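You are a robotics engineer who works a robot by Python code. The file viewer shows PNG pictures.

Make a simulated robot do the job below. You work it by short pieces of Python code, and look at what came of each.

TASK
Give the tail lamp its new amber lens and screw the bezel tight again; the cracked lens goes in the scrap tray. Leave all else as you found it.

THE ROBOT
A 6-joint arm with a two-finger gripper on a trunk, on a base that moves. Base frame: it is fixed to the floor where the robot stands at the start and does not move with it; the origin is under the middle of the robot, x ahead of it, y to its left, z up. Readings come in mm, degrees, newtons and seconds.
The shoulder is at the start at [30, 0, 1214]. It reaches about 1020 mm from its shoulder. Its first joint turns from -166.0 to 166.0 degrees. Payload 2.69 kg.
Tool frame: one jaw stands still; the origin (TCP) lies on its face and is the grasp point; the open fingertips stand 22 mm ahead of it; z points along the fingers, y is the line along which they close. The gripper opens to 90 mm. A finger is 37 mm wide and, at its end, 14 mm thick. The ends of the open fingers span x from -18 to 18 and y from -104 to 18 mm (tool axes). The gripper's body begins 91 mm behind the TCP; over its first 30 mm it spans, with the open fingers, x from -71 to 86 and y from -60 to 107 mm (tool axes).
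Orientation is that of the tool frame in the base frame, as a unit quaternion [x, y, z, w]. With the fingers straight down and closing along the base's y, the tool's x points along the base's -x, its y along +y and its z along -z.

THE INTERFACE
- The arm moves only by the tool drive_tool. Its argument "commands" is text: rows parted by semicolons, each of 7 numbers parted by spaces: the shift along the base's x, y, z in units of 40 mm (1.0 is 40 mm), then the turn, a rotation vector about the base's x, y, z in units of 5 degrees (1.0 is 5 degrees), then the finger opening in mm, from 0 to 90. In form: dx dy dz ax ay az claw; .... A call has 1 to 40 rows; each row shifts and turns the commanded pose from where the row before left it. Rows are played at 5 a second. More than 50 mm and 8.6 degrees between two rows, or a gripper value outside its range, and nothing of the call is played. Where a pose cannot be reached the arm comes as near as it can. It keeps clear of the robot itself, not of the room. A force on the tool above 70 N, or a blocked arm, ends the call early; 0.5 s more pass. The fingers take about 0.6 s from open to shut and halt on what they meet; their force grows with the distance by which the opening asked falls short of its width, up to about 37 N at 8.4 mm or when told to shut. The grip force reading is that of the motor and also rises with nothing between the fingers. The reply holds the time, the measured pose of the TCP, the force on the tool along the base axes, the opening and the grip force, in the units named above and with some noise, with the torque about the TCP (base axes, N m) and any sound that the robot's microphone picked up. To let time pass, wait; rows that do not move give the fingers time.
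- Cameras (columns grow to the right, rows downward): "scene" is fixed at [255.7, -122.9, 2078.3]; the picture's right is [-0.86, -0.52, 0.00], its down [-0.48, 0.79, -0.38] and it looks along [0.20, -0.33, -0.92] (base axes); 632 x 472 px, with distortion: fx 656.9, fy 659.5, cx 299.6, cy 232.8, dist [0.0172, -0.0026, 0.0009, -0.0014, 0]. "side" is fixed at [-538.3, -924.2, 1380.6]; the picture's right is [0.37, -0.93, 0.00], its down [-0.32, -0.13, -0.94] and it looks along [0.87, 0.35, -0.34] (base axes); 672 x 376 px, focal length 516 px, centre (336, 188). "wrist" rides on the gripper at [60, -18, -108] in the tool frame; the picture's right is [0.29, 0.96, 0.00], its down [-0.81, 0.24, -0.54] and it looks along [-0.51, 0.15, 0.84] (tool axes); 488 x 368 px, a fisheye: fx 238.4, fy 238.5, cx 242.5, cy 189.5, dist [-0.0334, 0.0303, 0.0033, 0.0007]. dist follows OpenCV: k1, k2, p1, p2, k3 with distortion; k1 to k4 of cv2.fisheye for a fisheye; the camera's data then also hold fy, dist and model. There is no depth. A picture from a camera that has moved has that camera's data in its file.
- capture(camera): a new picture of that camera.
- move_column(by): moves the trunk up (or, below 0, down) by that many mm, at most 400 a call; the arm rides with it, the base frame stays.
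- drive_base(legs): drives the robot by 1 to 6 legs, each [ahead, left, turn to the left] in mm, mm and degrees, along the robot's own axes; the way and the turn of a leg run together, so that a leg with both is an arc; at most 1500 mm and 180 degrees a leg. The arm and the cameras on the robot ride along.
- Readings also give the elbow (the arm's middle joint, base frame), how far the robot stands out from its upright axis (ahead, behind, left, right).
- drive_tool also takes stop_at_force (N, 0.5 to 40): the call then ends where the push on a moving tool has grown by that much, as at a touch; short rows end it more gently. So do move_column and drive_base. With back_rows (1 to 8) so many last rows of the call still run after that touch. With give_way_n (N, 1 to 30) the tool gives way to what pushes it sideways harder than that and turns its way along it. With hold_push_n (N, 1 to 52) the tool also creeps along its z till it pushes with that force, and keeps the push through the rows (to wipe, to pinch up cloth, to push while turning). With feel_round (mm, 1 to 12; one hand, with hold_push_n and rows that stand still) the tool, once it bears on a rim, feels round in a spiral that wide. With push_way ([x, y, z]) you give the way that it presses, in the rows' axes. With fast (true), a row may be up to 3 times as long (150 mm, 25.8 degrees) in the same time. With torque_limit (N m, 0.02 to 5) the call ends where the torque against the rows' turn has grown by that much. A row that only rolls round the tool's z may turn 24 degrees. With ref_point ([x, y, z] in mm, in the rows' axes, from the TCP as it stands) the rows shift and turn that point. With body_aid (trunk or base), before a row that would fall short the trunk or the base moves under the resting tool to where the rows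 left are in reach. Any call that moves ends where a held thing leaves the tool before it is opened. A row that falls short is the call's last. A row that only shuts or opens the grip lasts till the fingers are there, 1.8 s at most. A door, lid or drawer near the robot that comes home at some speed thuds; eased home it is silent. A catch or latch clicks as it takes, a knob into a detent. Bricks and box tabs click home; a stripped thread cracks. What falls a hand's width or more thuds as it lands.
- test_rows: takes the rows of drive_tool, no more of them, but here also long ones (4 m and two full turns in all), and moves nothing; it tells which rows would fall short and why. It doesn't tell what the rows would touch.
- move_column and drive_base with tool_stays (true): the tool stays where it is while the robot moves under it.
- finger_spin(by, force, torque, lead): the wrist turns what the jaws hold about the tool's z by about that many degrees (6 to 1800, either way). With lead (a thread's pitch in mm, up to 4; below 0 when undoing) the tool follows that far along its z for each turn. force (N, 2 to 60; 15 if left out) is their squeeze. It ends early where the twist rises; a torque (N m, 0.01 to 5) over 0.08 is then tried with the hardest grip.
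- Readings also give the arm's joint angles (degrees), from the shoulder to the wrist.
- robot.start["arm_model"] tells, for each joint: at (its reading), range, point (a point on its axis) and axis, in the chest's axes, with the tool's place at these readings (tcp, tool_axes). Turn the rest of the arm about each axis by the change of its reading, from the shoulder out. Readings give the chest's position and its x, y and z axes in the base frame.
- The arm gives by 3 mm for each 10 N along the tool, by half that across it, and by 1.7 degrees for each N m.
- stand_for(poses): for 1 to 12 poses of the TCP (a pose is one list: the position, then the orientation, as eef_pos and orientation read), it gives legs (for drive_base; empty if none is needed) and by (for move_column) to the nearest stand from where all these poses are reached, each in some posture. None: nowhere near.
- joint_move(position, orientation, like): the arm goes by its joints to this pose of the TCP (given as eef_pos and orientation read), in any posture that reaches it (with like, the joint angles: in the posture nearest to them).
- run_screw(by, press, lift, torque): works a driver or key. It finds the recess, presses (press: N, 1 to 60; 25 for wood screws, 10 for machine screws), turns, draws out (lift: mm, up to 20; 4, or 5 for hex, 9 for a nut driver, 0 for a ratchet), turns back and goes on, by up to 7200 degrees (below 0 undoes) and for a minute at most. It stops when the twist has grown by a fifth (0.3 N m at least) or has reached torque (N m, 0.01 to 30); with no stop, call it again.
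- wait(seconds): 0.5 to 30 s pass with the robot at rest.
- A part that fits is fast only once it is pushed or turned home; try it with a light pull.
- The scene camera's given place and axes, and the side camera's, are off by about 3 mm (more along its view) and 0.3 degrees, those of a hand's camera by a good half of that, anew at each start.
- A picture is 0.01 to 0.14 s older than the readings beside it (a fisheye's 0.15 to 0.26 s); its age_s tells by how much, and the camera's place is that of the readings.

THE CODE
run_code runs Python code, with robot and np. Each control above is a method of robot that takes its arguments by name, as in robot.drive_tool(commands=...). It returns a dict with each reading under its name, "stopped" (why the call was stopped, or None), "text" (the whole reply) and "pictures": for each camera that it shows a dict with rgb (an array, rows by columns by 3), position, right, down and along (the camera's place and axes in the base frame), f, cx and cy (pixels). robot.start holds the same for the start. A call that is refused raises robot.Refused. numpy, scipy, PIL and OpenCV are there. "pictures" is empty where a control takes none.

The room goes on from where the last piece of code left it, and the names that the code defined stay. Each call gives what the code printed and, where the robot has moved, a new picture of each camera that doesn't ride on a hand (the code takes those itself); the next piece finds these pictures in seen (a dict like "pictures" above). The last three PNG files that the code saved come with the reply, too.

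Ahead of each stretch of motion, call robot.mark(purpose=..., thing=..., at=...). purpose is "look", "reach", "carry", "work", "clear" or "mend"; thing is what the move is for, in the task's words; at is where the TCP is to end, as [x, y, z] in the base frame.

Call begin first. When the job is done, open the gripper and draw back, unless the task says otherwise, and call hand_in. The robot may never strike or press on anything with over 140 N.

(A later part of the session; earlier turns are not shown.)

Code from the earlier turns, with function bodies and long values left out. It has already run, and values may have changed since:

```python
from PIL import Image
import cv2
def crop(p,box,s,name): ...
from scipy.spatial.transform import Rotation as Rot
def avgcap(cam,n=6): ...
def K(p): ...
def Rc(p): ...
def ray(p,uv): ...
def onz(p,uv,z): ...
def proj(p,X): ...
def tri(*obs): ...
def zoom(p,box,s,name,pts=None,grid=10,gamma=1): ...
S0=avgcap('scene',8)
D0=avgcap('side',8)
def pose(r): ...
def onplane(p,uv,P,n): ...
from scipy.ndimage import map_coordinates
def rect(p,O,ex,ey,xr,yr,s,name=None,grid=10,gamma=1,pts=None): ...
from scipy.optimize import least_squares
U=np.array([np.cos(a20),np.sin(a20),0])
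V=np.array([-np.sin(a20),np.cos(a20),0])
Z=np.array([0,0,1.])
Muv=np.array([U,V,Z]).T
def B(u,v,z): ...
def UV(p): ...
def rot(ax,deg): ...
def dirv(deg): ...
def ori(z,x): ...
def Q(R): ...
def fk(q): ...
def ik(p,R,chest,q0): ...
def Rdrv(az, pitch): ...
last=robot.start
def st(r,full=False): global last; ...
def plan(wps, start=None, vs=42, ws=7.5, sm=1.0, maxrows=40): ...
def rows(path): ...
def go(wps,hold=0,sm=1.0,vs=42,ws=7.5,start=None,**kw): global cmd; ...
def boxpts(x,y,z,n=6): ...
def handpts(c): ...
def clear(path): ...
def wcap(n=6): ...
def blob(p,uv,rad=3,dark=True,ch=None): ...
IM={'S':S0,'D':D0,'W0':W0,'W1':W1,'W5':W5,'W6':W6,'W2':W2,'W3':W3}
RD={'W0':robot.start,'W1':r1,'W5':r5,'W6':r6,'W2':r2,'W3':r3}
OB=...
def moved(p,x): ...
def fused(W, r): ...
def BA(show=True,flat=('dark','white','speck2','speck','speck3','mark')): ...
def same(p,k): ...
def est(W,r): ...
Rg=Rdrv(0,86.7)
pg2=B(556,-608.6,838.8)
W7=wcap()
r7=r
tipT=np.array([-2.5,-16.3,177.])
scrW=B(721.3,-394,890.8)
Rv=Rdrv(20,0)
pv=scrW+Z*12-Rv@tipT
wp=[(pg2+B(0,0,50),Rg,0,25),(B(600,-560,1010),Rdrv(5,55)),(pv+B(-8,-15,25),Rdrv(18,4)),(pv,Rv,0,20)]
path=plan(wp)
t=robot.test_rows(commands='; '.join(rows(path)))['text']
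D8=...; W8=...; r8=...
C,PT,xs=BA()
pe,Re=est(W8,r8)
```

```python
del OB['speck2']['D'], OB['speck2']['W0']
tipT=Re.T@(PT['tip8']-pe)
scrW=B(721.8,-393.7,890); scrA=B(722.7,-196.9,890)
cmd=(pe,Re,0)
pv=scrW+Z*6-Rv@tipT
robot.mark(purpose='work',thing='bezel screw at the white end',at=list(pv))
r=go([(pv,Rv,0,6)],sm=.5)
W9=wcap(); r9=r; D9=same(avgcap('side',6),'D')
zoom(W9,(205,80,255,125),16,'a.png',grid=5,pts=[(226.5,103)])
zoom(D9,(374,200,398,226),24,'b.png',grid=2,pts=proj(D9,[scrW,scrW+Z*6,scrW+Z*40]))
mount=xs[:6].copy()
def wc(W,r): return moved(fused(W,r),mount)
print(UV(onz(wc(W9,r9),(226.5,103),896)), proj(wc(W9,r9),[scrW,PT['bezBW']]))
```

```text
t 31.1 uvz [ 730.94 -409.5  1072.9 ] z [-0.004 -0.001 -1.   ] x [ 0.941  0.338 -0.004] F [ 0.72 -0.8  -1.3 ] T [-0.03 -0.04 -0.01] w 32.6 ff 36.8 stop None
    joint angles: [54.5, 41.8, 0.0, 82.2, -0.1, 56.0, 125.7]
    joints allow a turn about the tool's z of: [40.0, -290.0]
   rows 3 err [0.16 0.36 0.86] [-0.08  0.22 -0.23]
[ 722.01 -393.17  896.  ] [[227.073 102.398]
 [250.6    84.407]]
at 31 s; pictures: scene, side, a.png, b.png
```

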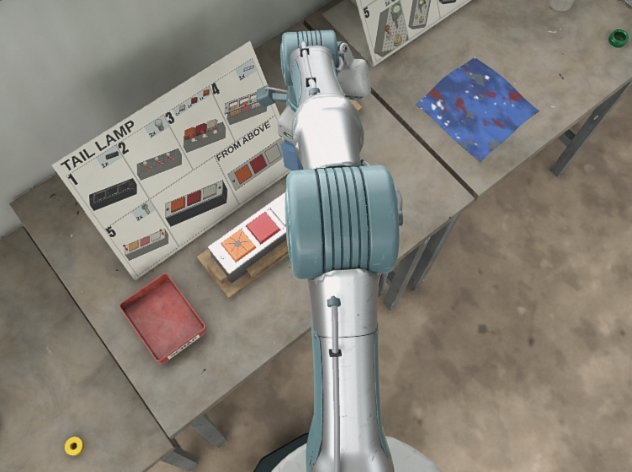

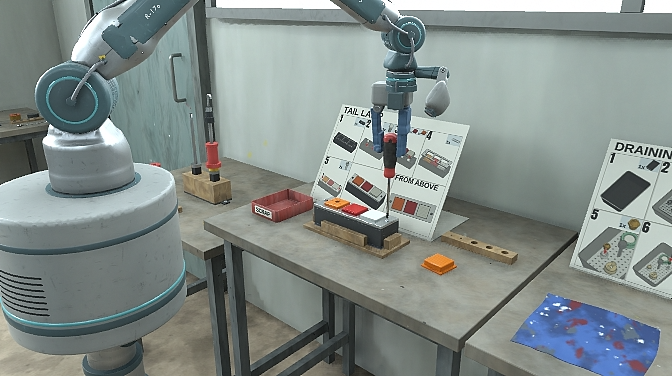

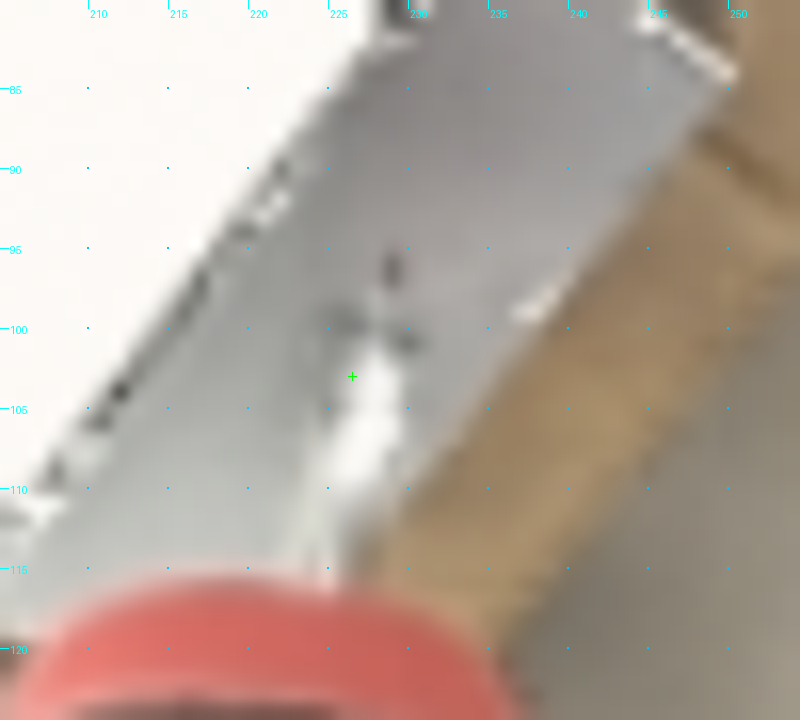

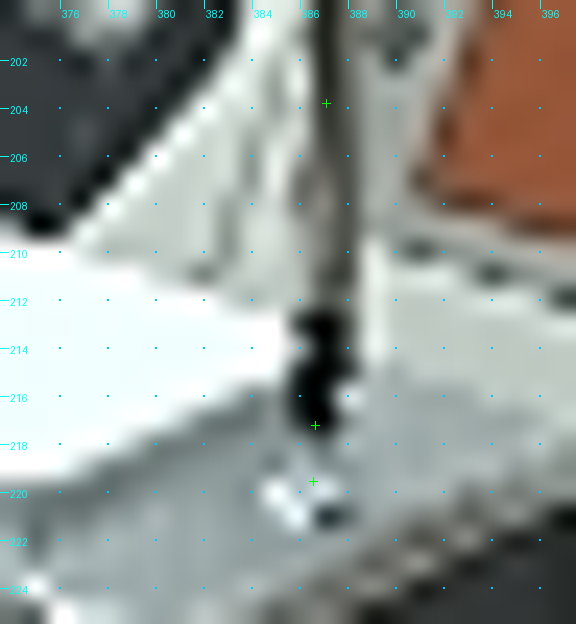

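```python
r=st(robot.run_screw(by=-1440,press=10,lift=4))
def aftershot(scr,name='b.png'):
    global cmd
    W=wcap(); pe,Re=est(W,last); cmd=(pe,Re,0); D=same(avgcap('side',8),'D')
    print('tip',UV(pe+Re@tipT))
    c=proj(D,scr)[0].round().astype(int)
    zoom(D,(c[0]-14,c[1]-20,c[0]+14,c[1]+8),24,name,grid=2,pts=proj(D,[scr,scr+Z*5,scr+Z*10,scr+Z*40]))
    zoom(W,(165,60,290,230),6,'a.png',grid=10,pts=[tipPx])
    return W,D
tipPx=(226.5,103)
W10,D10=aftershot(scrW); r10=r
```

```text
t 88.4 uvz [ 718.61 -390.26 1073.2 ] z [-0.105 -0.003 -0.995] x [-0.13  -0.991  0.017] F [-0.42  0.27 -1.4 ] T [-0.02  0.03  0.01] w 32.0 ff 36.6 stop None
    joint angles: [52.5, 41.7, 0.0, 82.3, -3.7, 60.8, -113.0]
    turned: -738.0
tip [ 718.77 -390.82  896.23]
at 88 s; pictures: scene, side, b.png, a.png
```

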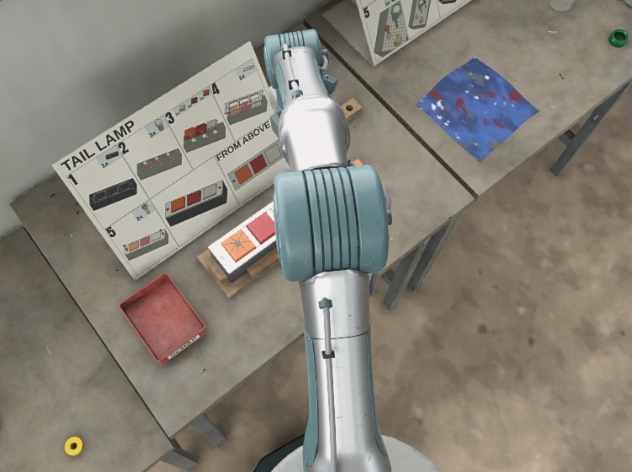

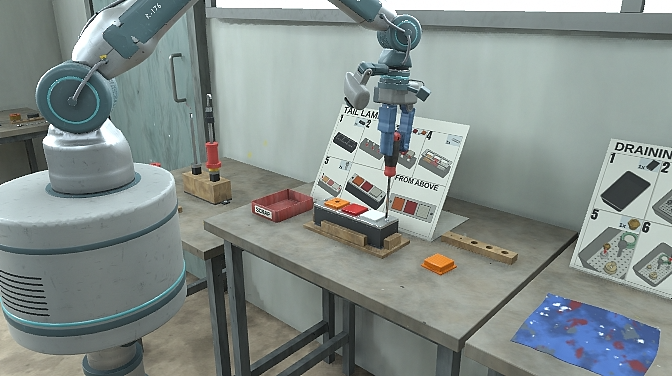

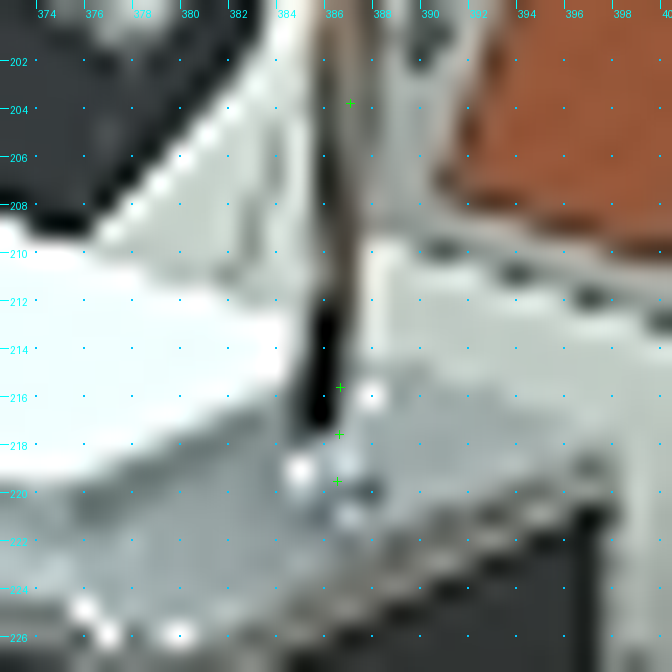

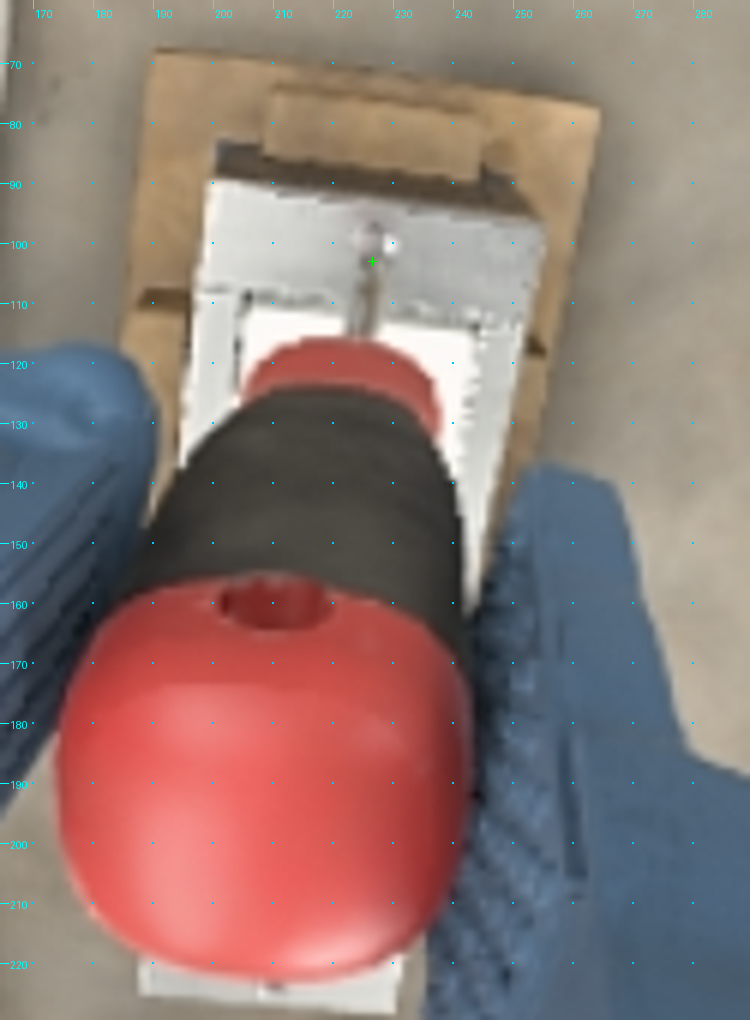

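```python
def row(d=(0,0,0),rv=(0,0,0),c=0): return ' '.join('%.5f'%x for x in np.r_[np.array(d,float)/40,np.array(rv,float)/5])+' %.1f'%c
def rollrows(deg,mx=23.5):
    n=int(np.ceil(abs(deg)/mx+1)); w=np.ones(n); w[0]=w[-1]=.5
    return [row(rv=Z*deg*x/w.sum()) for x in w]
def azof(R): x=UV(R[:,0]*1000); return np.degrees(np.arctan2(x[1],x[0]))
LOG=[]
def tiprows(rs,tag,**kw):
    r=robot.drive_tool(commands='; '.join(rs),ref_point=[float(x) for x in Rc_cmd@tipT],**kw)
    global last; last=r
    W=wcap(1); pe,Re=est(W,r); LOG.append((tag,pe,Re,r,W))
    extra=[l for l in r['text'].split('\n') if 'sound' in l or 'heard' in l]
    print(tag,'t',r['t'],'tip',UV(pe+Re@tipT),'lean',UV(Re[:,2]*57.3)[:2],'F',UV(r.get('mean force',r['contact_force'])),'T',UV(r['ft_torque']),'j7',r['joint angles'][6],'w',r['gripper_width'],r['stopped'] or '',extra)
    return r
pe,Re=est(W10,r10); Rc_cmd=Re; az=azof(Re)%360; print(az)
tipc=scrW+Z*7
Rn=Rdrv(az,0); rv=np.degrees(Rot.from_matrix(Rn@Re.T).as_rotvec()); d=tipc-(pe+Re@tipT)
rs=[row(d/2,rv/2)]*2+rollrows(7.5-az)
robot.mark(purpose='work',thing='bezel screw at the white end',at=list(scrW-Rdrv(7.5,0)@tipT))
r=tiprows(rs,'back'); az=7.5; Rc_cmd=Rdrv(az,0)
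W11,D11=aftershot(scrW); r11=r
```

```text
262.45946882473504
Traceback (most recent call last):
  File "code27", line 20, in <module>
    r=tiprows(rs,'back'); az=7.5; Rc_cmd=Rdrv(az,0)
  File "code27", line 9, in tiprows
    r=robot.drive_tool(commands='; '.join(rs),ref_point=[float(x) for x in Rc_cmd@tipT],**kw)
Refused: row 3 steps farther than a row can; nothing moved
at 88 s; pictures: scene, side
```

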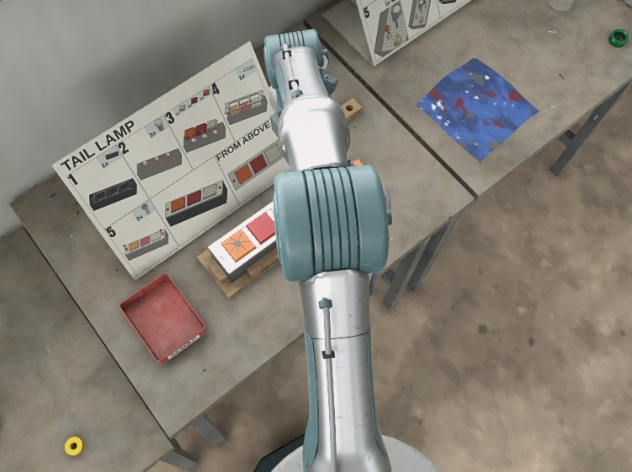

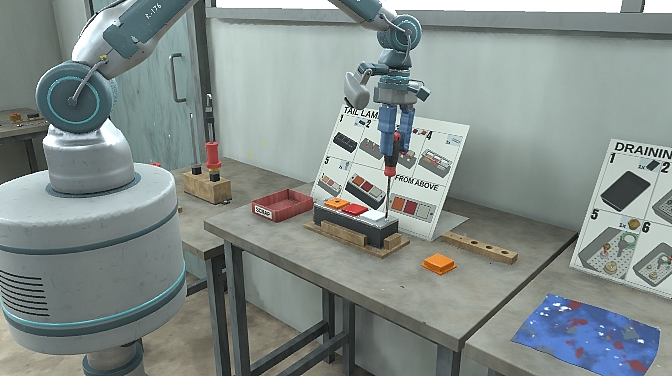

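```python
rs=[row(d/2,rv/2)]*2+rollrows(7.5-az,20)
r=tiprows(rs,'back',fast=True); az=7.5; Rc_cmd=Rdrv(az,0)
W11,D11=aftershot(scrW); r11=r
```

```text
back t 92.1 tip [ 721.06 -395.46  897.33] lean [-0.42  0.01] F [ 0.56  0.21 -1.3 ] T [0.02 0.02 0.01] j7 137.6 w 32.0  []
tip [ 721.08 -395.42  897.33]
at 92 s; pictures: scene, side, b.png, a.png
```

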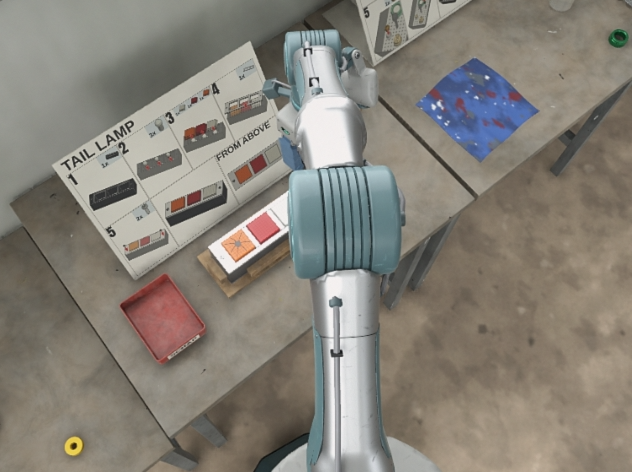

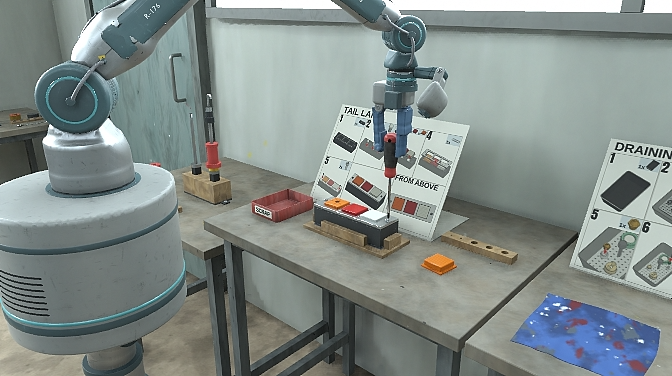

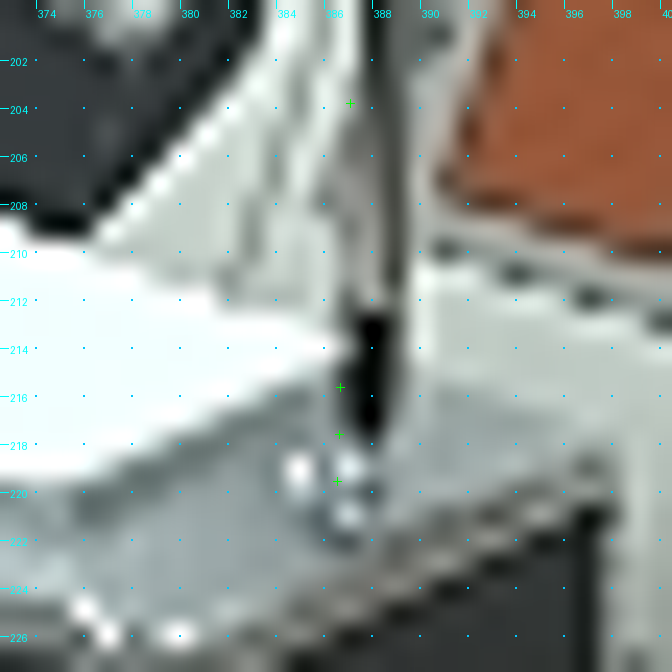

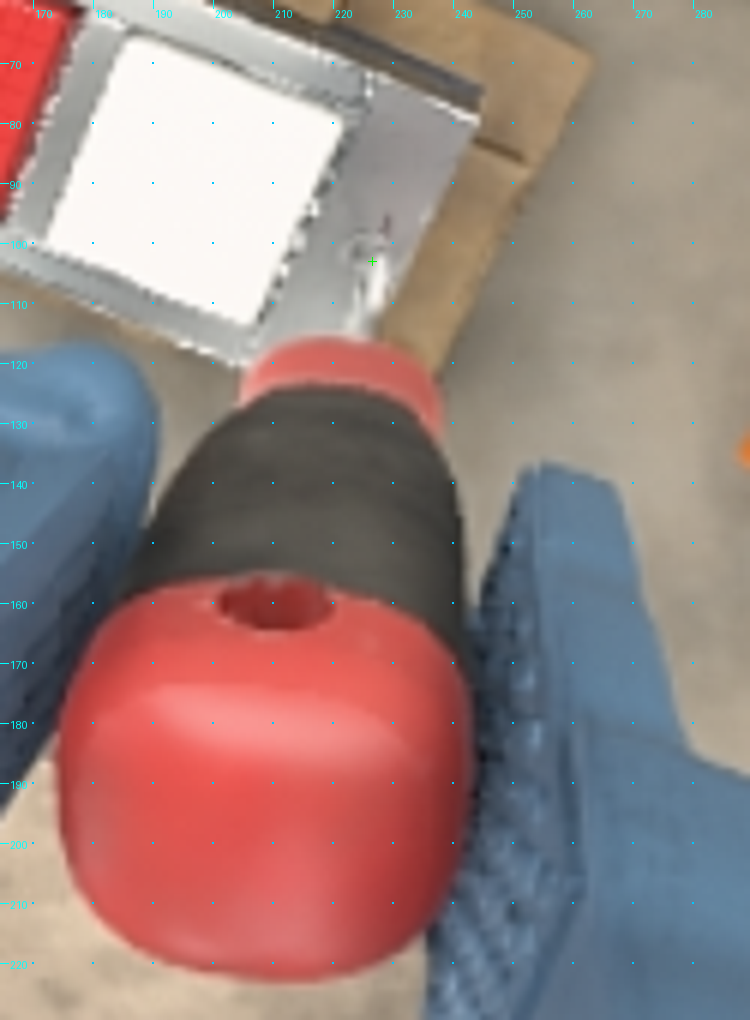

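```python
rs=[row(B(0,2.4,-2.5),B(0,-.3,0))]+[row(-Z*1.5)]*6
r=tiprows(rs,'seat',stop_at_force=5)
W12,D12=aftershot(scrW); r12=r
```

```text
seat t 93.4 tip [ 722.13 -393.4   895.15] lean [-0.4   0.02] F [ 0.64 -0.3  -1.  ] T [-0.    0.01  0.03] j7 137.7 w 32.0 stopped in row 4: the force on the tool changed by as much as was asked; the commanded pose now lies on the row's line, as far along as the tool got []
tip [ 722.13 -393.41  895.14]
at 93 s; pictures: scene, side, b.png, a.png
```

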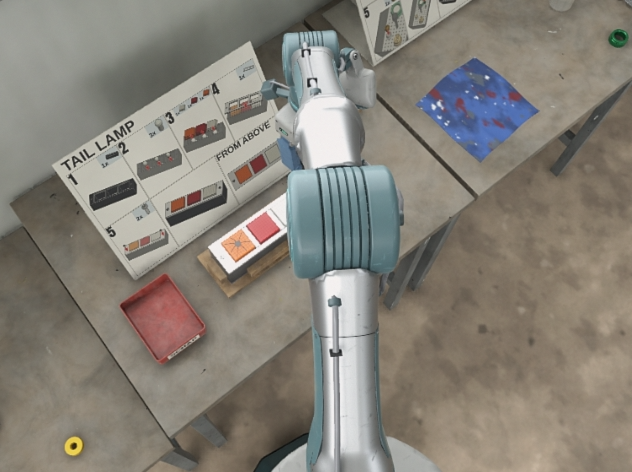

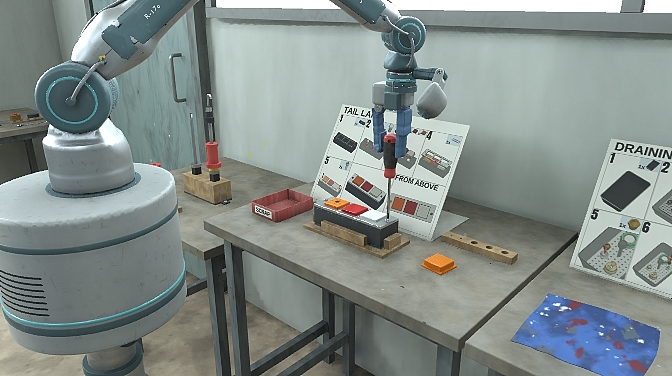

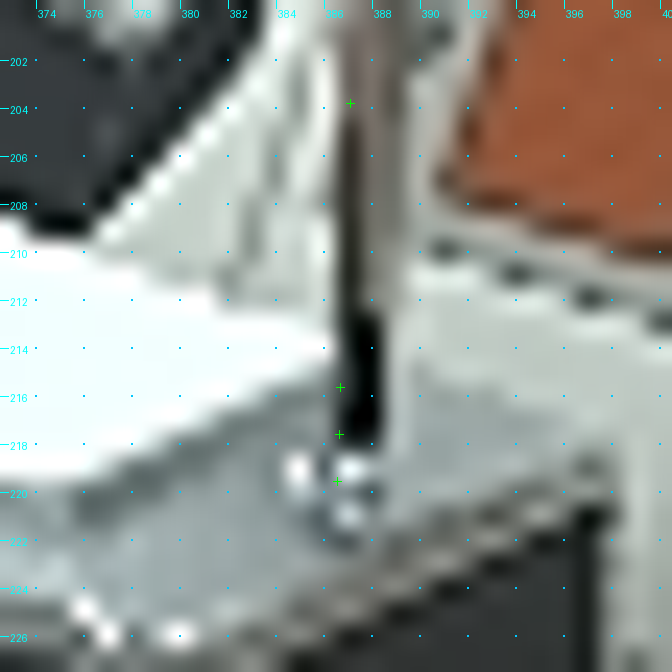

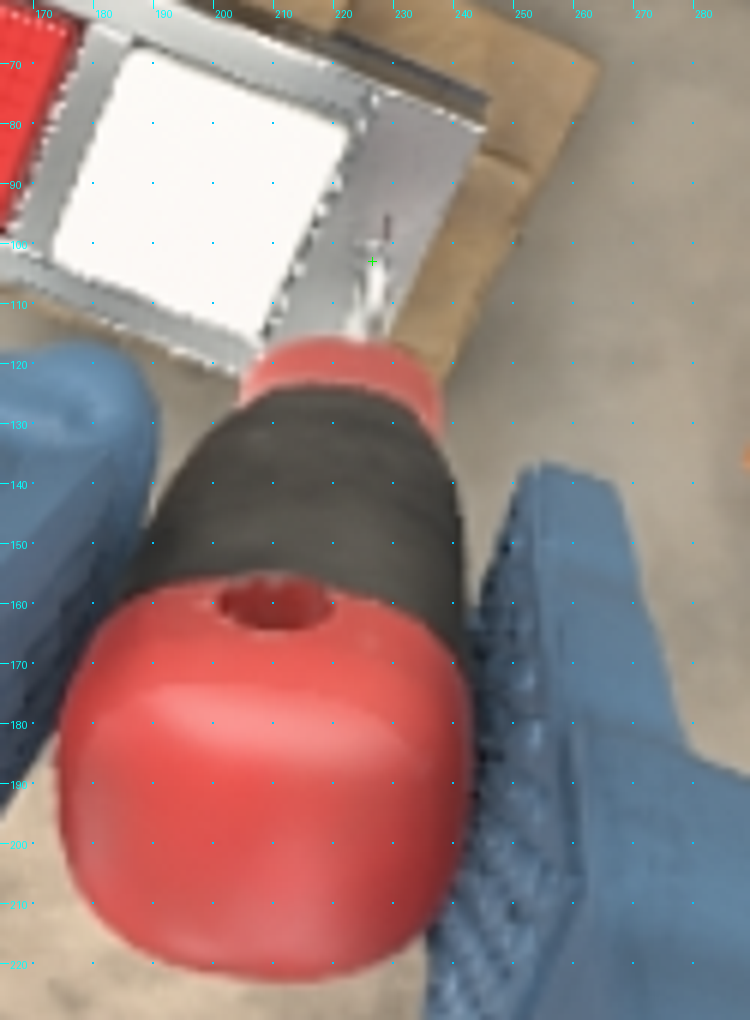

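```python
from scipy.ndimage import gaussian_filter
def feat(p):
    a=np.asarray(p['rgb'],float); f=np.stack([(a[...,0]-a[...,2])/(a.sum(2)+30),(a[...,0]-a[...,1])/(a.sum(2)+30)],-1); return gaussian_filter(f,(.8,.8,0))
def ring(cu,cv,hu,hv,z,ang=0,w=3.):
    g=np.array(np.meshgrid(np.arange(-hu-w,hu+w+.1,1),np.arange(-hv-w,hv+w+.1,1))).reshape(2,-1).T
    g=g[(abs(g[:,0])>hu-w)|(abs(g[:,1])>hv-w)]
    return np.array([B(cu+a,cv+b,z) for a,b in g])
outs=[]
for W,r in [(W8,r8),(W9,r9),(W10,r10),(W11,r11),(W12,r12)]:
    q=wc(W,r); pe,Re=est(W,r); zt=(pe+Re@tipT)[2]
    t=UV(onz(q,tipPx,zt)); t2=UV(onz(q,tipPx,886.6))
    print(t,UV(pe+Re@tipT))
    rect(q,B(0,0,886.6),-V,-U,(372,410),(-765,-680),8,'t.png',grid=10,pts=[(-t[1],-t[0]),(403.4,-756.7),(403.4,-686.7)],gamma=1.5); outs.append(np.array(Image.open('t.png')))
Image.fromarray(np.hstack(outs)).save('a.png')
o=[]
for W in (W7,W8,W10,W12):
    zoom(W,(216,92,238,120),16,'t.png',grid=5,gamma=2); o.append(np.array(Image.open('t.png')))
Image.fromarray(np.hstack(o)).save('b.png')
import os; os.remove('t.png')
```

```text
[ 720.12 -391.16  904.72] [ 719.87 -391.24  904.72]
[ 722.07 -393.19  896.3 ] [ 721.78 -393.32  896.3 ]
[ 718.84 -391.1   896.2 ] [ 718.83 -390.87  896.2 ]
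[ 721.26 -395.47  897.31] [ 721.08 -395.44  897.31]
[ 722.35 -393.46  895.14] [ 722.13 -393.41  895.14]
at 93 s; pictures: a.png, b.png
```

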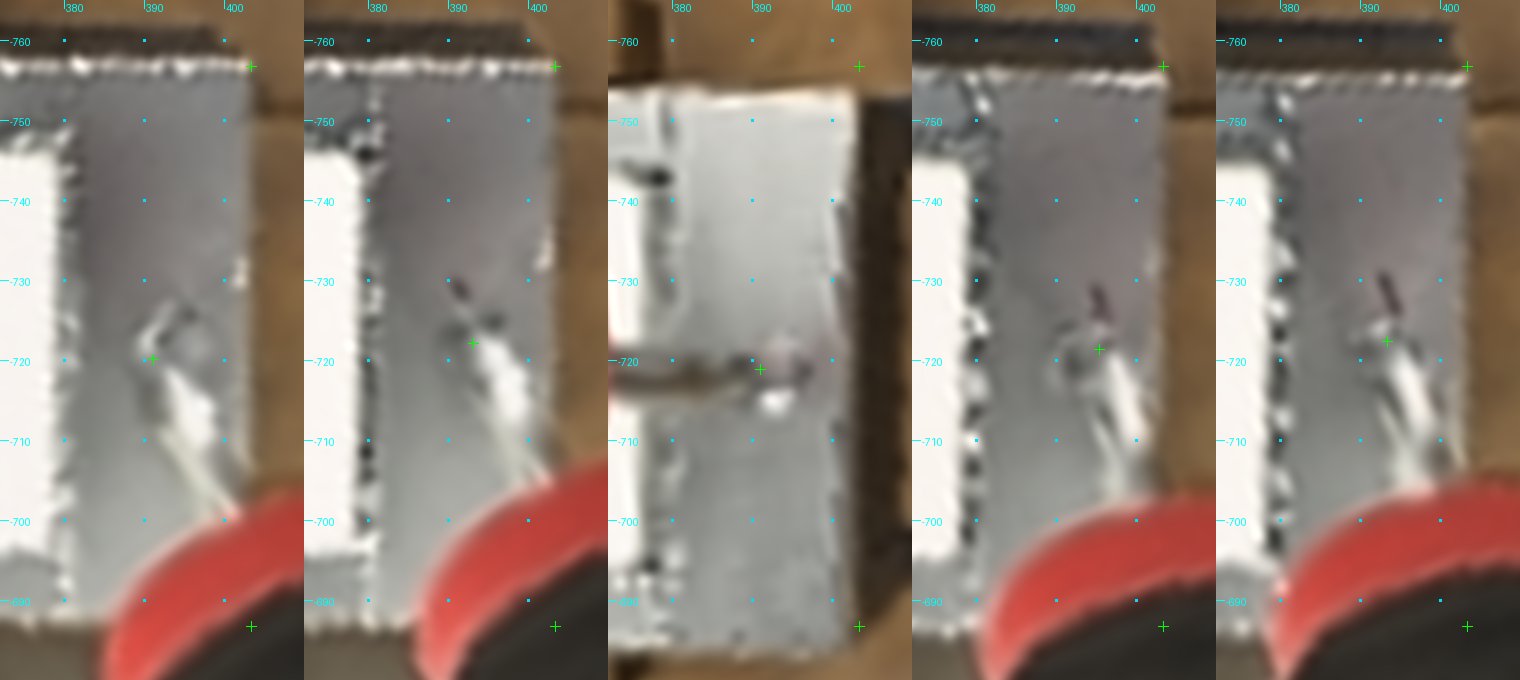

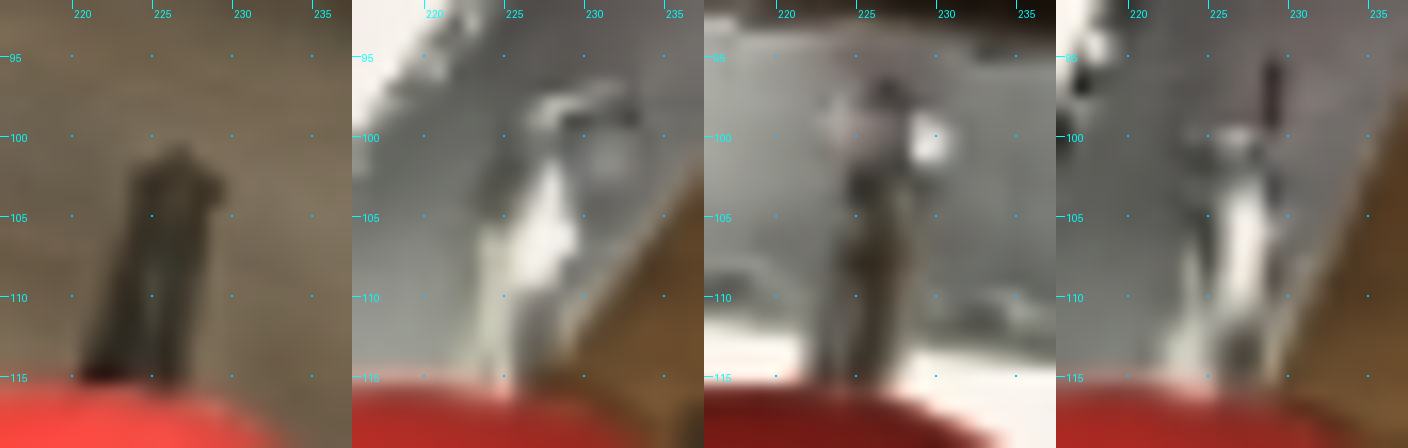

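```python
scrW=B(720.1,-393.2,890)
rs=[row(B(-2.2,.6,0))]+[row(-Z*1.5)]*3+[row()]*2
r=tiprows(rs,'seat')
def lookscrew(scr,n=6):
    global cmd
    W=wcap(n); pe,Re=est(W,last); cmd=(pe,Re,0); q=wc(W,last); zt=(pe+Re@tipT)[2]; t=UV(onz(q,tipPx,zt)); s=UV(scr)
    rect(q,B(0,0,886.6),-V,-U,(round(-s[1])-22,round(-s[1])+22),(-765,-680),8,'a.png',grid=10,pts=[(-t[1],-t[0])],gamma=1.5); A=np.array(Image.open('a.png'))
    D=same(avgcap('side',n),'D'); c=proj(D,scr)[0].round().astype(int)
    zoom(D,(c[0]-14,c[1]-20,c[0]+14,c[1]+8),24,'a.png',grid=2,pts=proj(D,[scr,scr+Z*5,scr+Z*10,scr+Z*40])); Bm=np.array(Image.open('a.png'))
    Image.fromarray(np.hstack([A[:672],Bm])).save('a.png'); return W,D
W13,D13=lookscrew(scrW); r13=r
```

```text
seat t 94.6 tip [ 718.57 -392.51  893.08] lean [-0.49 -0.13] F [-0.22 -0.85  3.51] T [-0.07  0.07 -0.01] j7 137.8 w 32.0  []
at 95 s; pictures: scene, side, a.png
```

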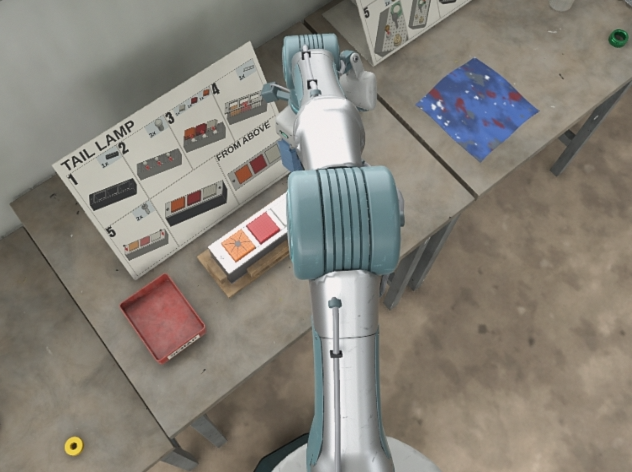

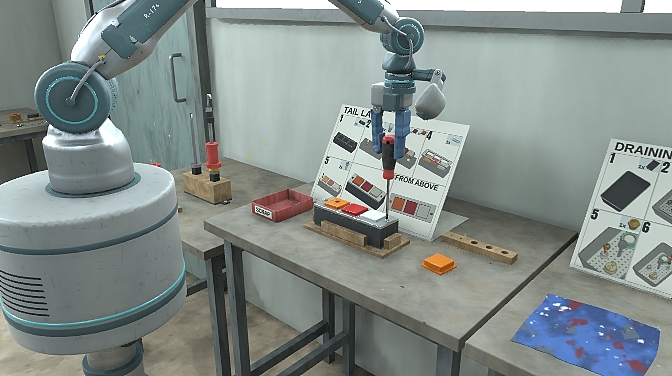

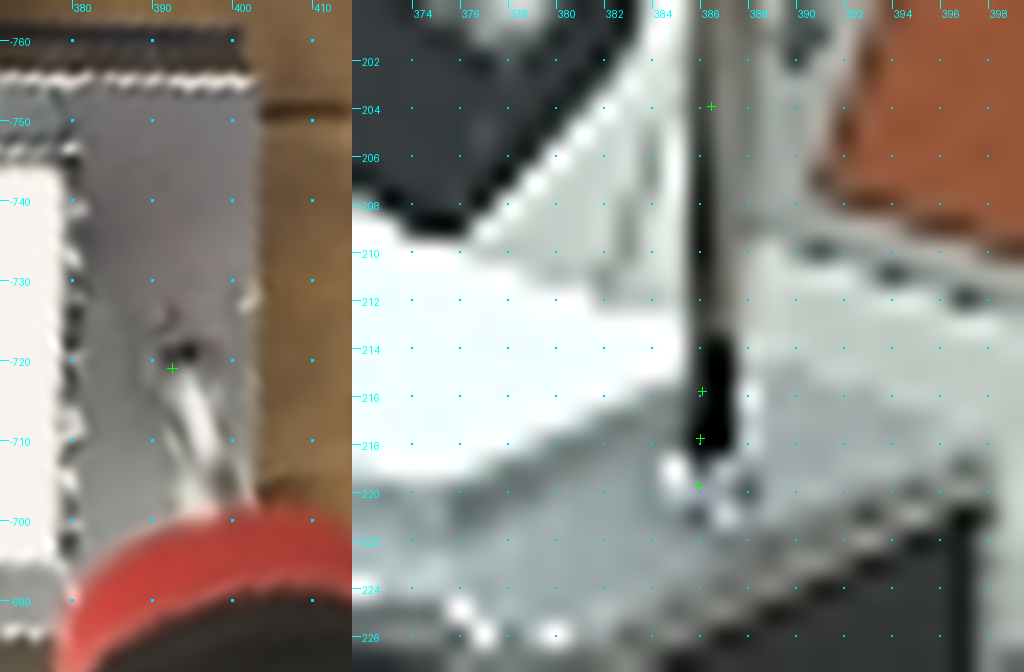

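```python
rs=[row(-Z*.7,Z*8)]*3+[row(rv=Z*8)]*9
r=tiprows(rs,'turn'); az+=96; Rc_cmd=Rdrv(az,0)
W14,D14=lookscrew(scrW); r14=r
```

```text
turn t 97.5 tip [ 719.66 -392.76  892.66] lean [-0.2  -0.03] F [ 1.39 -1.2   6.  ] T [-0.2   0.02  0.02] j7 44.4 w 32.0  []
at 97 s; pictures: scene, side, a.png
```

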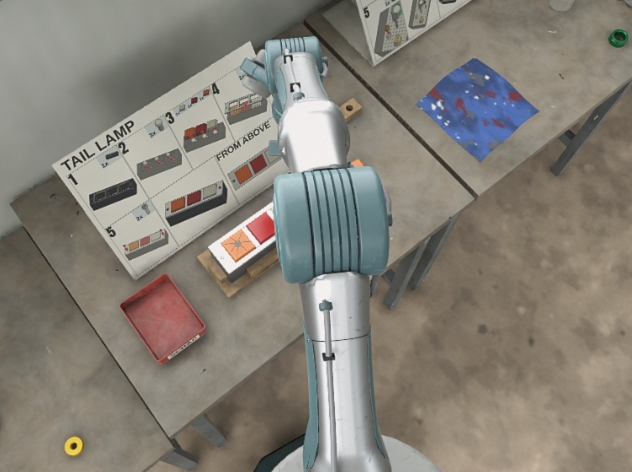

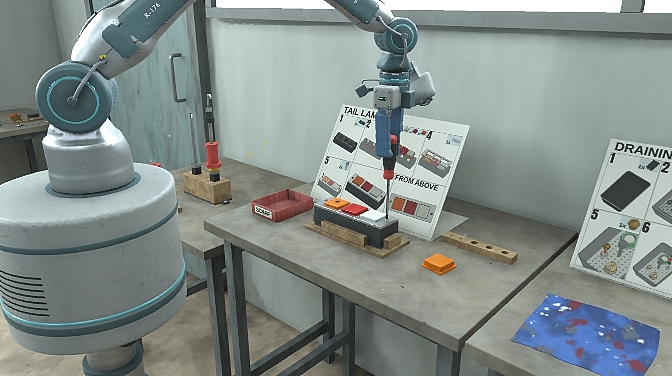

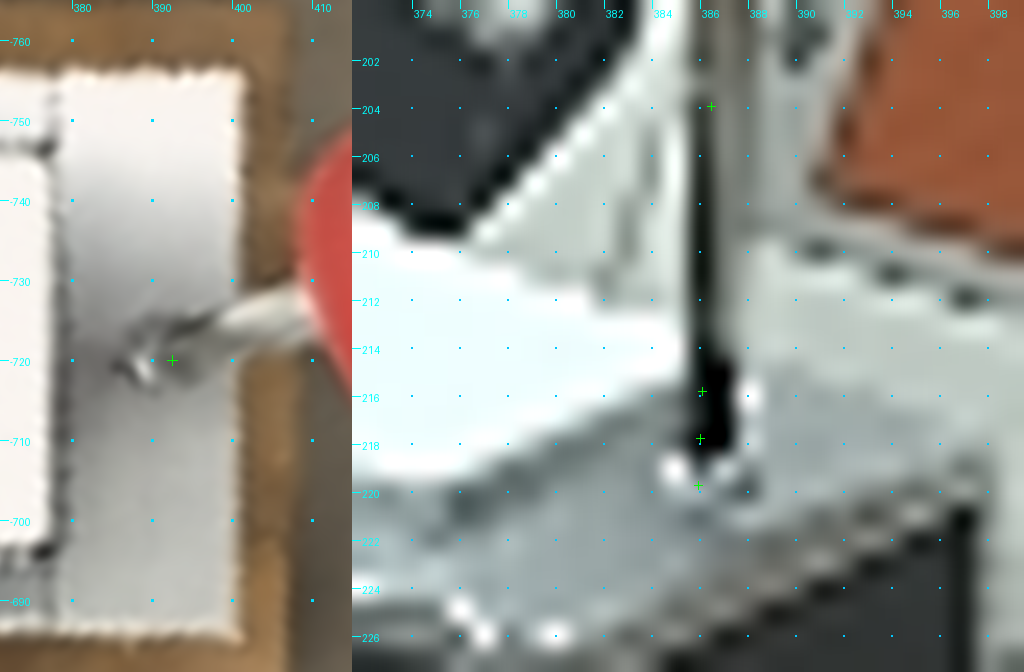

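```python
def latF(r,Re):
    F=np.array(r.get('mean force',r['contact_force']),float); Fz=F[2]+1.0; T=np.array(r['ft_torque'])-np.cross(Re@np.array([-3,-17,45.])/1000,-Z*1.0); a=Re@tipT/1000
    return np.array([(T[1]+a[0]*Fz)/a[2],(a[1]*Fz-T[0])/a[2],Fz])
def stroke(deg,rise,step=16,**kw):
    global az,Rc_cmd
    n=int(np.ceil(abs(deg)/step+1)); w=np.ones(n); w[0]=w[-1]=.5; w/=w.sum()
    r=tiprows([row(Z*rise*x,Z*deg*x) for x in w]+[row()]*2,'stroke',fast=True,**kw); az+=deg; Rc_cmd=Rdrv(az,0)
    f=latF(r,Rc_cmd); print('      tipF',UV(f)); return r,f
def back(deg,corr=(0,0,0),lift=6.5):
    global az,Rc_cmd
    rs=[row(Z*lift),row()]+rollrows(deg,22)+[row(corr*np.array([1,1,0])),row(-Z*lift*.6),row(-Z*lift*.4+Z*corr[2])]
    r=tiprows(rs,'reseat',fast=True); az+=deg; Rc_cmd=Rdrv(az,0)
    f=latF(r,Rc_cmd); print('      tipF',UV(f)); return r,f
r,f=stroke(180,.35)
r,f=back(-276)
W15,D15=lookscrew(scrW)
```

```text
stroke t 100.9 tip [ 720.09 -392.01  892.43] lean [0.06 0.21] F [-0.1  -0.06  8.15] T [ 0.1  -0.05 -0.02] j7 -138.9 w 32.0  []
      tipF [-0.53  0.25  9.15]
reseat t 105.0 tip [ 719.03 -391.78  892.73] lean [-0.01  0.04] F [-0.56 -1.38  7.7 ] T [0.01 0.05 0.  ] j7 137.5 w 32.0  []
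      tipF [-0.04 -0.7   8.7 ]
at 105 s; pictures: scene, side, a.png
```

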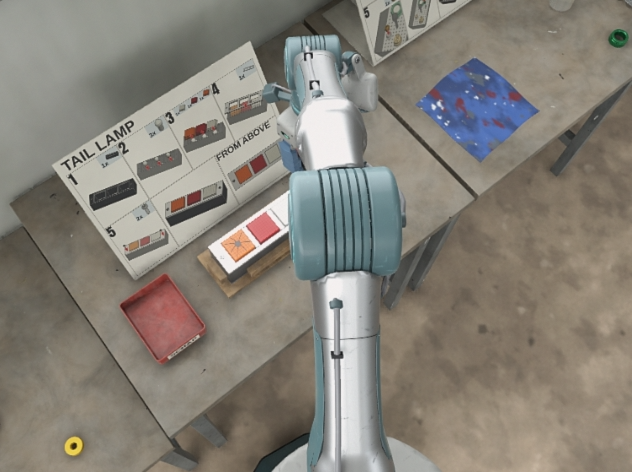

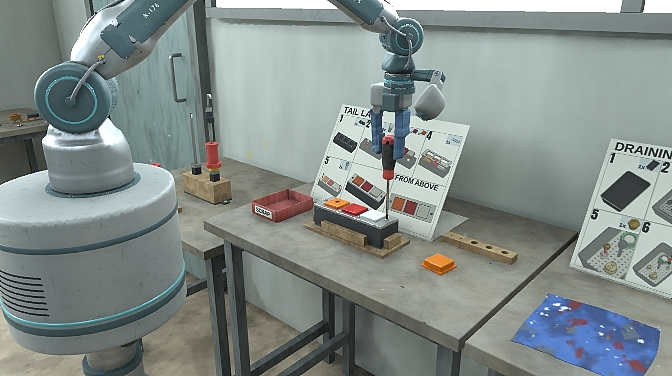

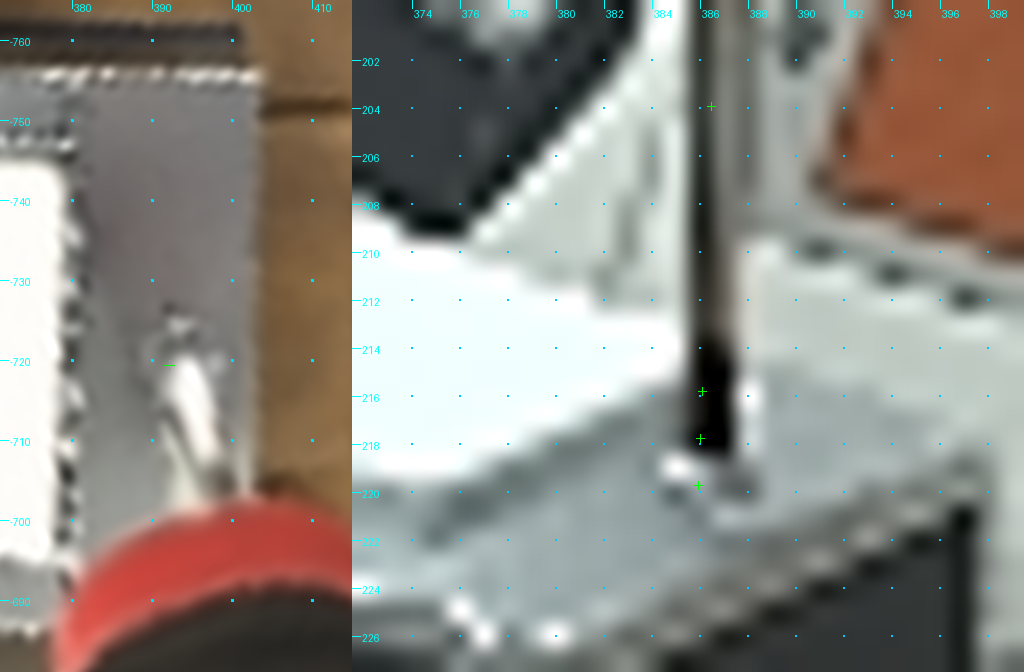

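```python
def cycle(deg,rise,push=7.5,doback=True):
    r,f=stroke(deg,rise)
    if r['stopped'] or f[2]<2.5 or f[2]>16 or np.hypot(*f[:2])>2.5: return False
    if not doback: return True
    corr=np.array([f[0]*.3,f[1]*.3,(f[2]-push)*.2])
    r,f=back(-deg,corr)
    return not(r['stopped'] or f[2]<2.5 or f[2]>18 or np.hypot(*f[:2])>2.5)
for i in range(3):
    if not cycle(276,.55): break
W16,D16=lookscrew(scrW)
```

```text
stroke t 109.3 tip [ 721.02 -391.17  893.78] lean [0.25 0.54] F [-0.23  0.77  7.15] T [ 0.21 -0.09  0.  ] j7 -139.4 w 32.0  []
      tipF [-0.18  0.93  8.15]
reseat t 113.5 tip [ 718.56 -392.86  894.62] lean [-0.12 -0.09] F [ 0.11 -1.77 10.1 ] T [0.04 0.08 0.01] j7 137.8 w 32.0  []
      tipF [-0.13 -0.82 11.1 ]
stroke t 117.8 tip [ 719.37 -391.65  893.63] lean [0.4  0.35] F [0.34 0.59 9.27] T [ 0.2  -0.18 -0.01] j7 -139.3 w 32.0  []
      tipF [ 0.12  0.79 10.27]
reseat t 121.7 tip [ 719.76 -389.86  896.46] lean [0.16 0.47] F [ 0.14  0.79 11.9 ] T [ 0.34  0.06 -0.04] j7 137.3 w 32.0  []
      tipF [ 0.02  0.73 12.9 ]
stroke t 126.1 tip [ 722.39 -392.93  896.42] lean [0.73 0.28] F [-0.33 -0.08 12.04] T [ 0.08 -0.25  0.01] j7 -139.5 w 32.0  []
      tipF [ 0.23 -0.03 13.04]
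reseat t 130.1 tip [ 717.9  -391.18  894.35] lean [-0.54  0.05] F [-0.62 -0.33  5.2 ] T [0.02 0.23 0.05] j7 138.0 w 32.0  []
      tipF [-1.16 -0.4   6.2 ]
at 130 s; pictures: scene, side, a.png
```

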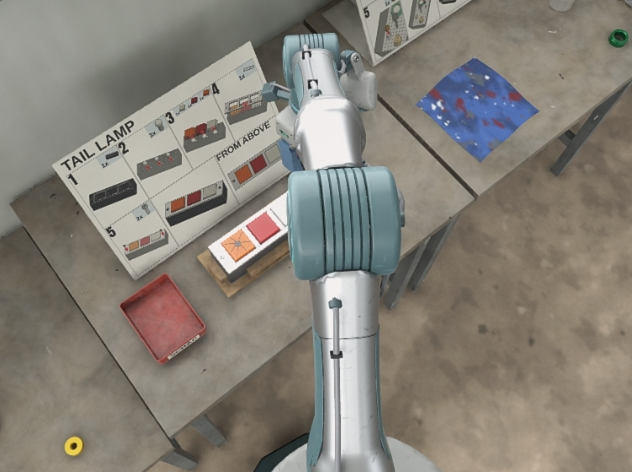

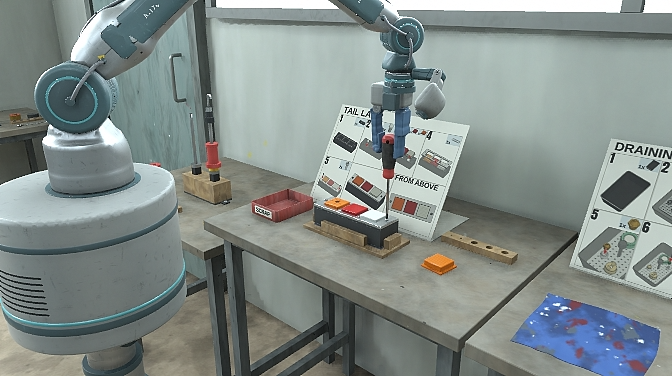

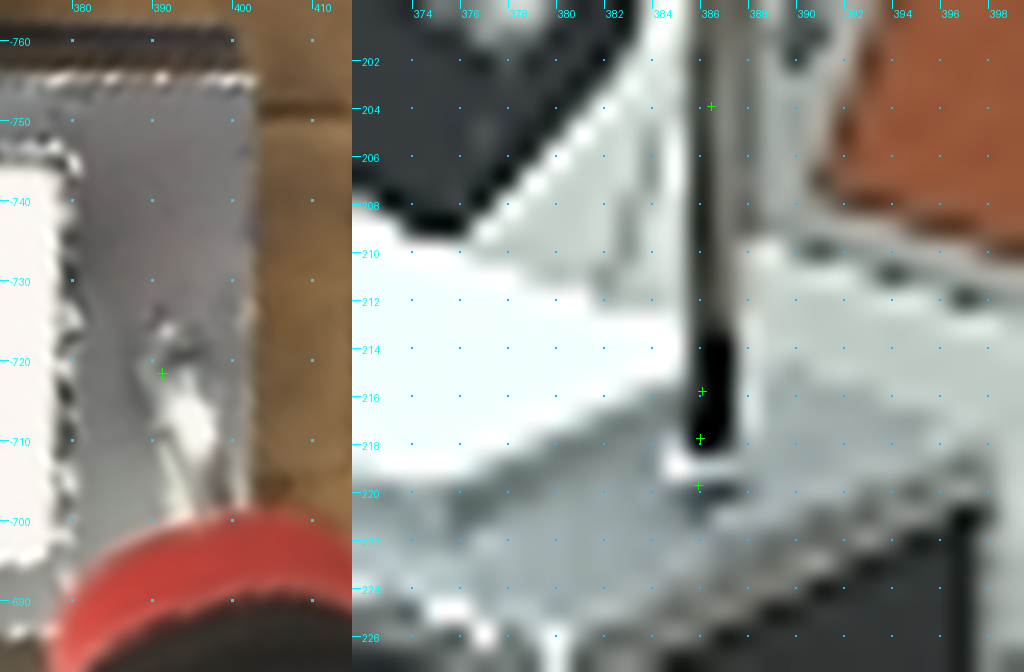

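```python
def chroma(a):
    a=np.asarray(a,float); s=a.sum(-1)+40; return np.stack([(a[...,0]-a[...,2])/s,(a[...,0]-a[...,1])/s],-1)
def samp(F,uv,order=1): return np.stack([map_coordinates(F[...,c],[uv[:,1],uv[:,0]],order=order,mode='nearest') for c in range(F.shape[2])],-1)
def handmask(W):
    m=np.zeros((368,488),np.uint8)
    cv2.fillPoly(m,[np.array([(0,368),(0,235),(60,180),(150,112),(185,110),(200,112),(217,110),(219,95),(234,95),(233,112),(243,120),(246,132),(272,132),(283,178),(315,190),(355,310),(488,325),(488,368)])],1)
    a=np.asarray(W['rgb'],float).sum(2)<25
    return (m>0)|(cv2.dilate(a.astype(np.uint8),np.ones((7,7)))>0)
def lampfeat(W):
    a=np.asarray(W['rgb'],float); c=chroma(a); wh=np.clip((a.min(2)-215)/25,0,1)*.15
    return gaussian_filter(np.dstack([c,wh]),(.8,.8,0))
# template: the three lens tops as seen in W8 (z of lens tops), in lamp coordinates
gu,gv=np.meshgrid(np.arange(693,753,1.),np.arange(-384,-204,1.)); G=np.stack([gu.ravel(),gv.ravel()],1); LC=np.array([722.2,-295.3]); ZL=894.4
uv8=proj(C['W8'],np.c_[G,np.full(len(G),ZL)]@Muv.T); T8=samp(lampfeat(W8),uv8); ok8=~handmask(W8)[np.clip(uv8[:,1].round().astype(int),0,367),uv8[:,0].round().astype(int)]
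def lampxf(x,P):
    c,s=np.cos(x[2]/100),np.sin(x[2]/100); return (np.array(P)-LC)@np.array([[c,s],[-s,c]])+LC+x[:2]
def reglamp(q,x0=(0,0,0)):
    F=lampfeat(q); hm=handmask(q)
    f=lambda x:proj(q,np.c_[lampxf(x,G),np.full(len(G),ZL+x[3])]@Muv.T)
    x0=np.r_[x0,0.]; uv=f(x0); ok=ok8&(uv[:,1]>3)&(uv[:,0]>3)&(uv[:,0]<484)&~hm[np.clip(uv[:,1].round().astype(int),0,367),np.clip(uv[:,0].round().astype(int),0,487)]
    s=least_squares(lambda x:np.r_[(samp(F,f(x)[ok])-T8[ok]).ravel(),x[3]*.05],x0,diff_step=None,loss='soft_l1',f_scale=.03)
    return s.x
def shift(Wa,Wb,box):
    A=gaussian_filter(chroma(Wa['rgb']),(.7,.7,0))[...,1:];Bb=gaussian_filter(chroma(Wb['rgb']),(.7,.7,0))[...,1:]
    A=np.clip(A,.085,.17);Bb=np.clip(Bb,.085,.17)
    g=np.array(np.meshgrid(np.arange(box[0],box[2]),np.arange(box[1],box[3]))).reshape(2,-1).T.astype(float)
    return least_squares(lambda x:(samp(Bb,g+x)-samp(A,g)).ravel(),[.01,.01]).x.round(2)
SW=(721.8,-393.7); SA=(722.7,-196.9)
def offs(W,r,S):
    q=wc(W,r); pe,Re=est(W,r); zt=(pe+Re@tipT)[2]; x=reglamp(q); t=UV(onz(q,tipPx,zt))
    return t[:2]-lampxf(x,S),x,zt
for tag,pe,Re,r,W in LOG:
    if r['joint angles'][6]>0:
        o,x,zt=offs(W,r,SW); print(tag,r['t'],'off',o.round(2),'lamp',x.round(2),'z',round(zt,2),'collar',shift(W8,W,(200,112,242,136)),'butt',shift(W8,W,(170,150,248,228)),'F',UV(latF(r,Re)))
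```

```text
back 92.1 off [ 0.02 -1.55] lamp [ 1.09 -0.33 -1.65  2.3 ] z 897.18 collar [0.51 0.06] butt [-0.08 -0.03] F [-0.15  0.26 -0.3 ]
seat 93.4 off [1.69 0.35] lamp [-0.46 -0.21 -0.67  1.58] z 895.02 collar [0.54 0.06] butt [-0.09 -0.04] F [-0.08  0.07  0.  ]
seat 94.6 off [-1.76  1.34] lamp [-0.47 -0.27 -0.65  1.71] z 892.96 collar [0.54 0.08] butt [-0.09 -0.03] F [-0.26 -0.74  4.51]
turn 97.5 off [ 0.34 -2.63] lamp [-2.47  3.81  0.19  1.4 ] z 892.55 collar [0.26 0.13] butt [ 0.1  -0.04] F [ 0.48 -0.89  7.  ]
reseat 105.0 off [-1.77  1.45] lamp [-0.07  0.15 -0.64  0.69] z 892.73 collar [0.67 0.04] butt [-0.12 -0.04] F [-0.04 -0.71  8.7 ]
reseat 113.5 off [-1.88  1.69] lamp [-0.33 -1.15 -0.75  2.39] z 894.64 collar [0.69 0.07] butt [-0.13 -0.04] F [-0.11 -0.8  11.1 ]
reseat 121.7 off [-0.16  3.53] lamp [-0.81 -0.02 -0.65  1.46] z 896.47 collar [0.7  0.06] butt [-0.18 -0.04] F [-0.02  0.62 12.9 ]
reseat 130.1 off [-2.34  1.99] lamp [-0.65  0.36 -0.51  1.21] z 894.35 collar [ 0.83 -0.08] butt [-0.23  0.04] F [-1.1  -0.41  6.2 ]
at 130 s; pictures: none, as the robot has not moved
```

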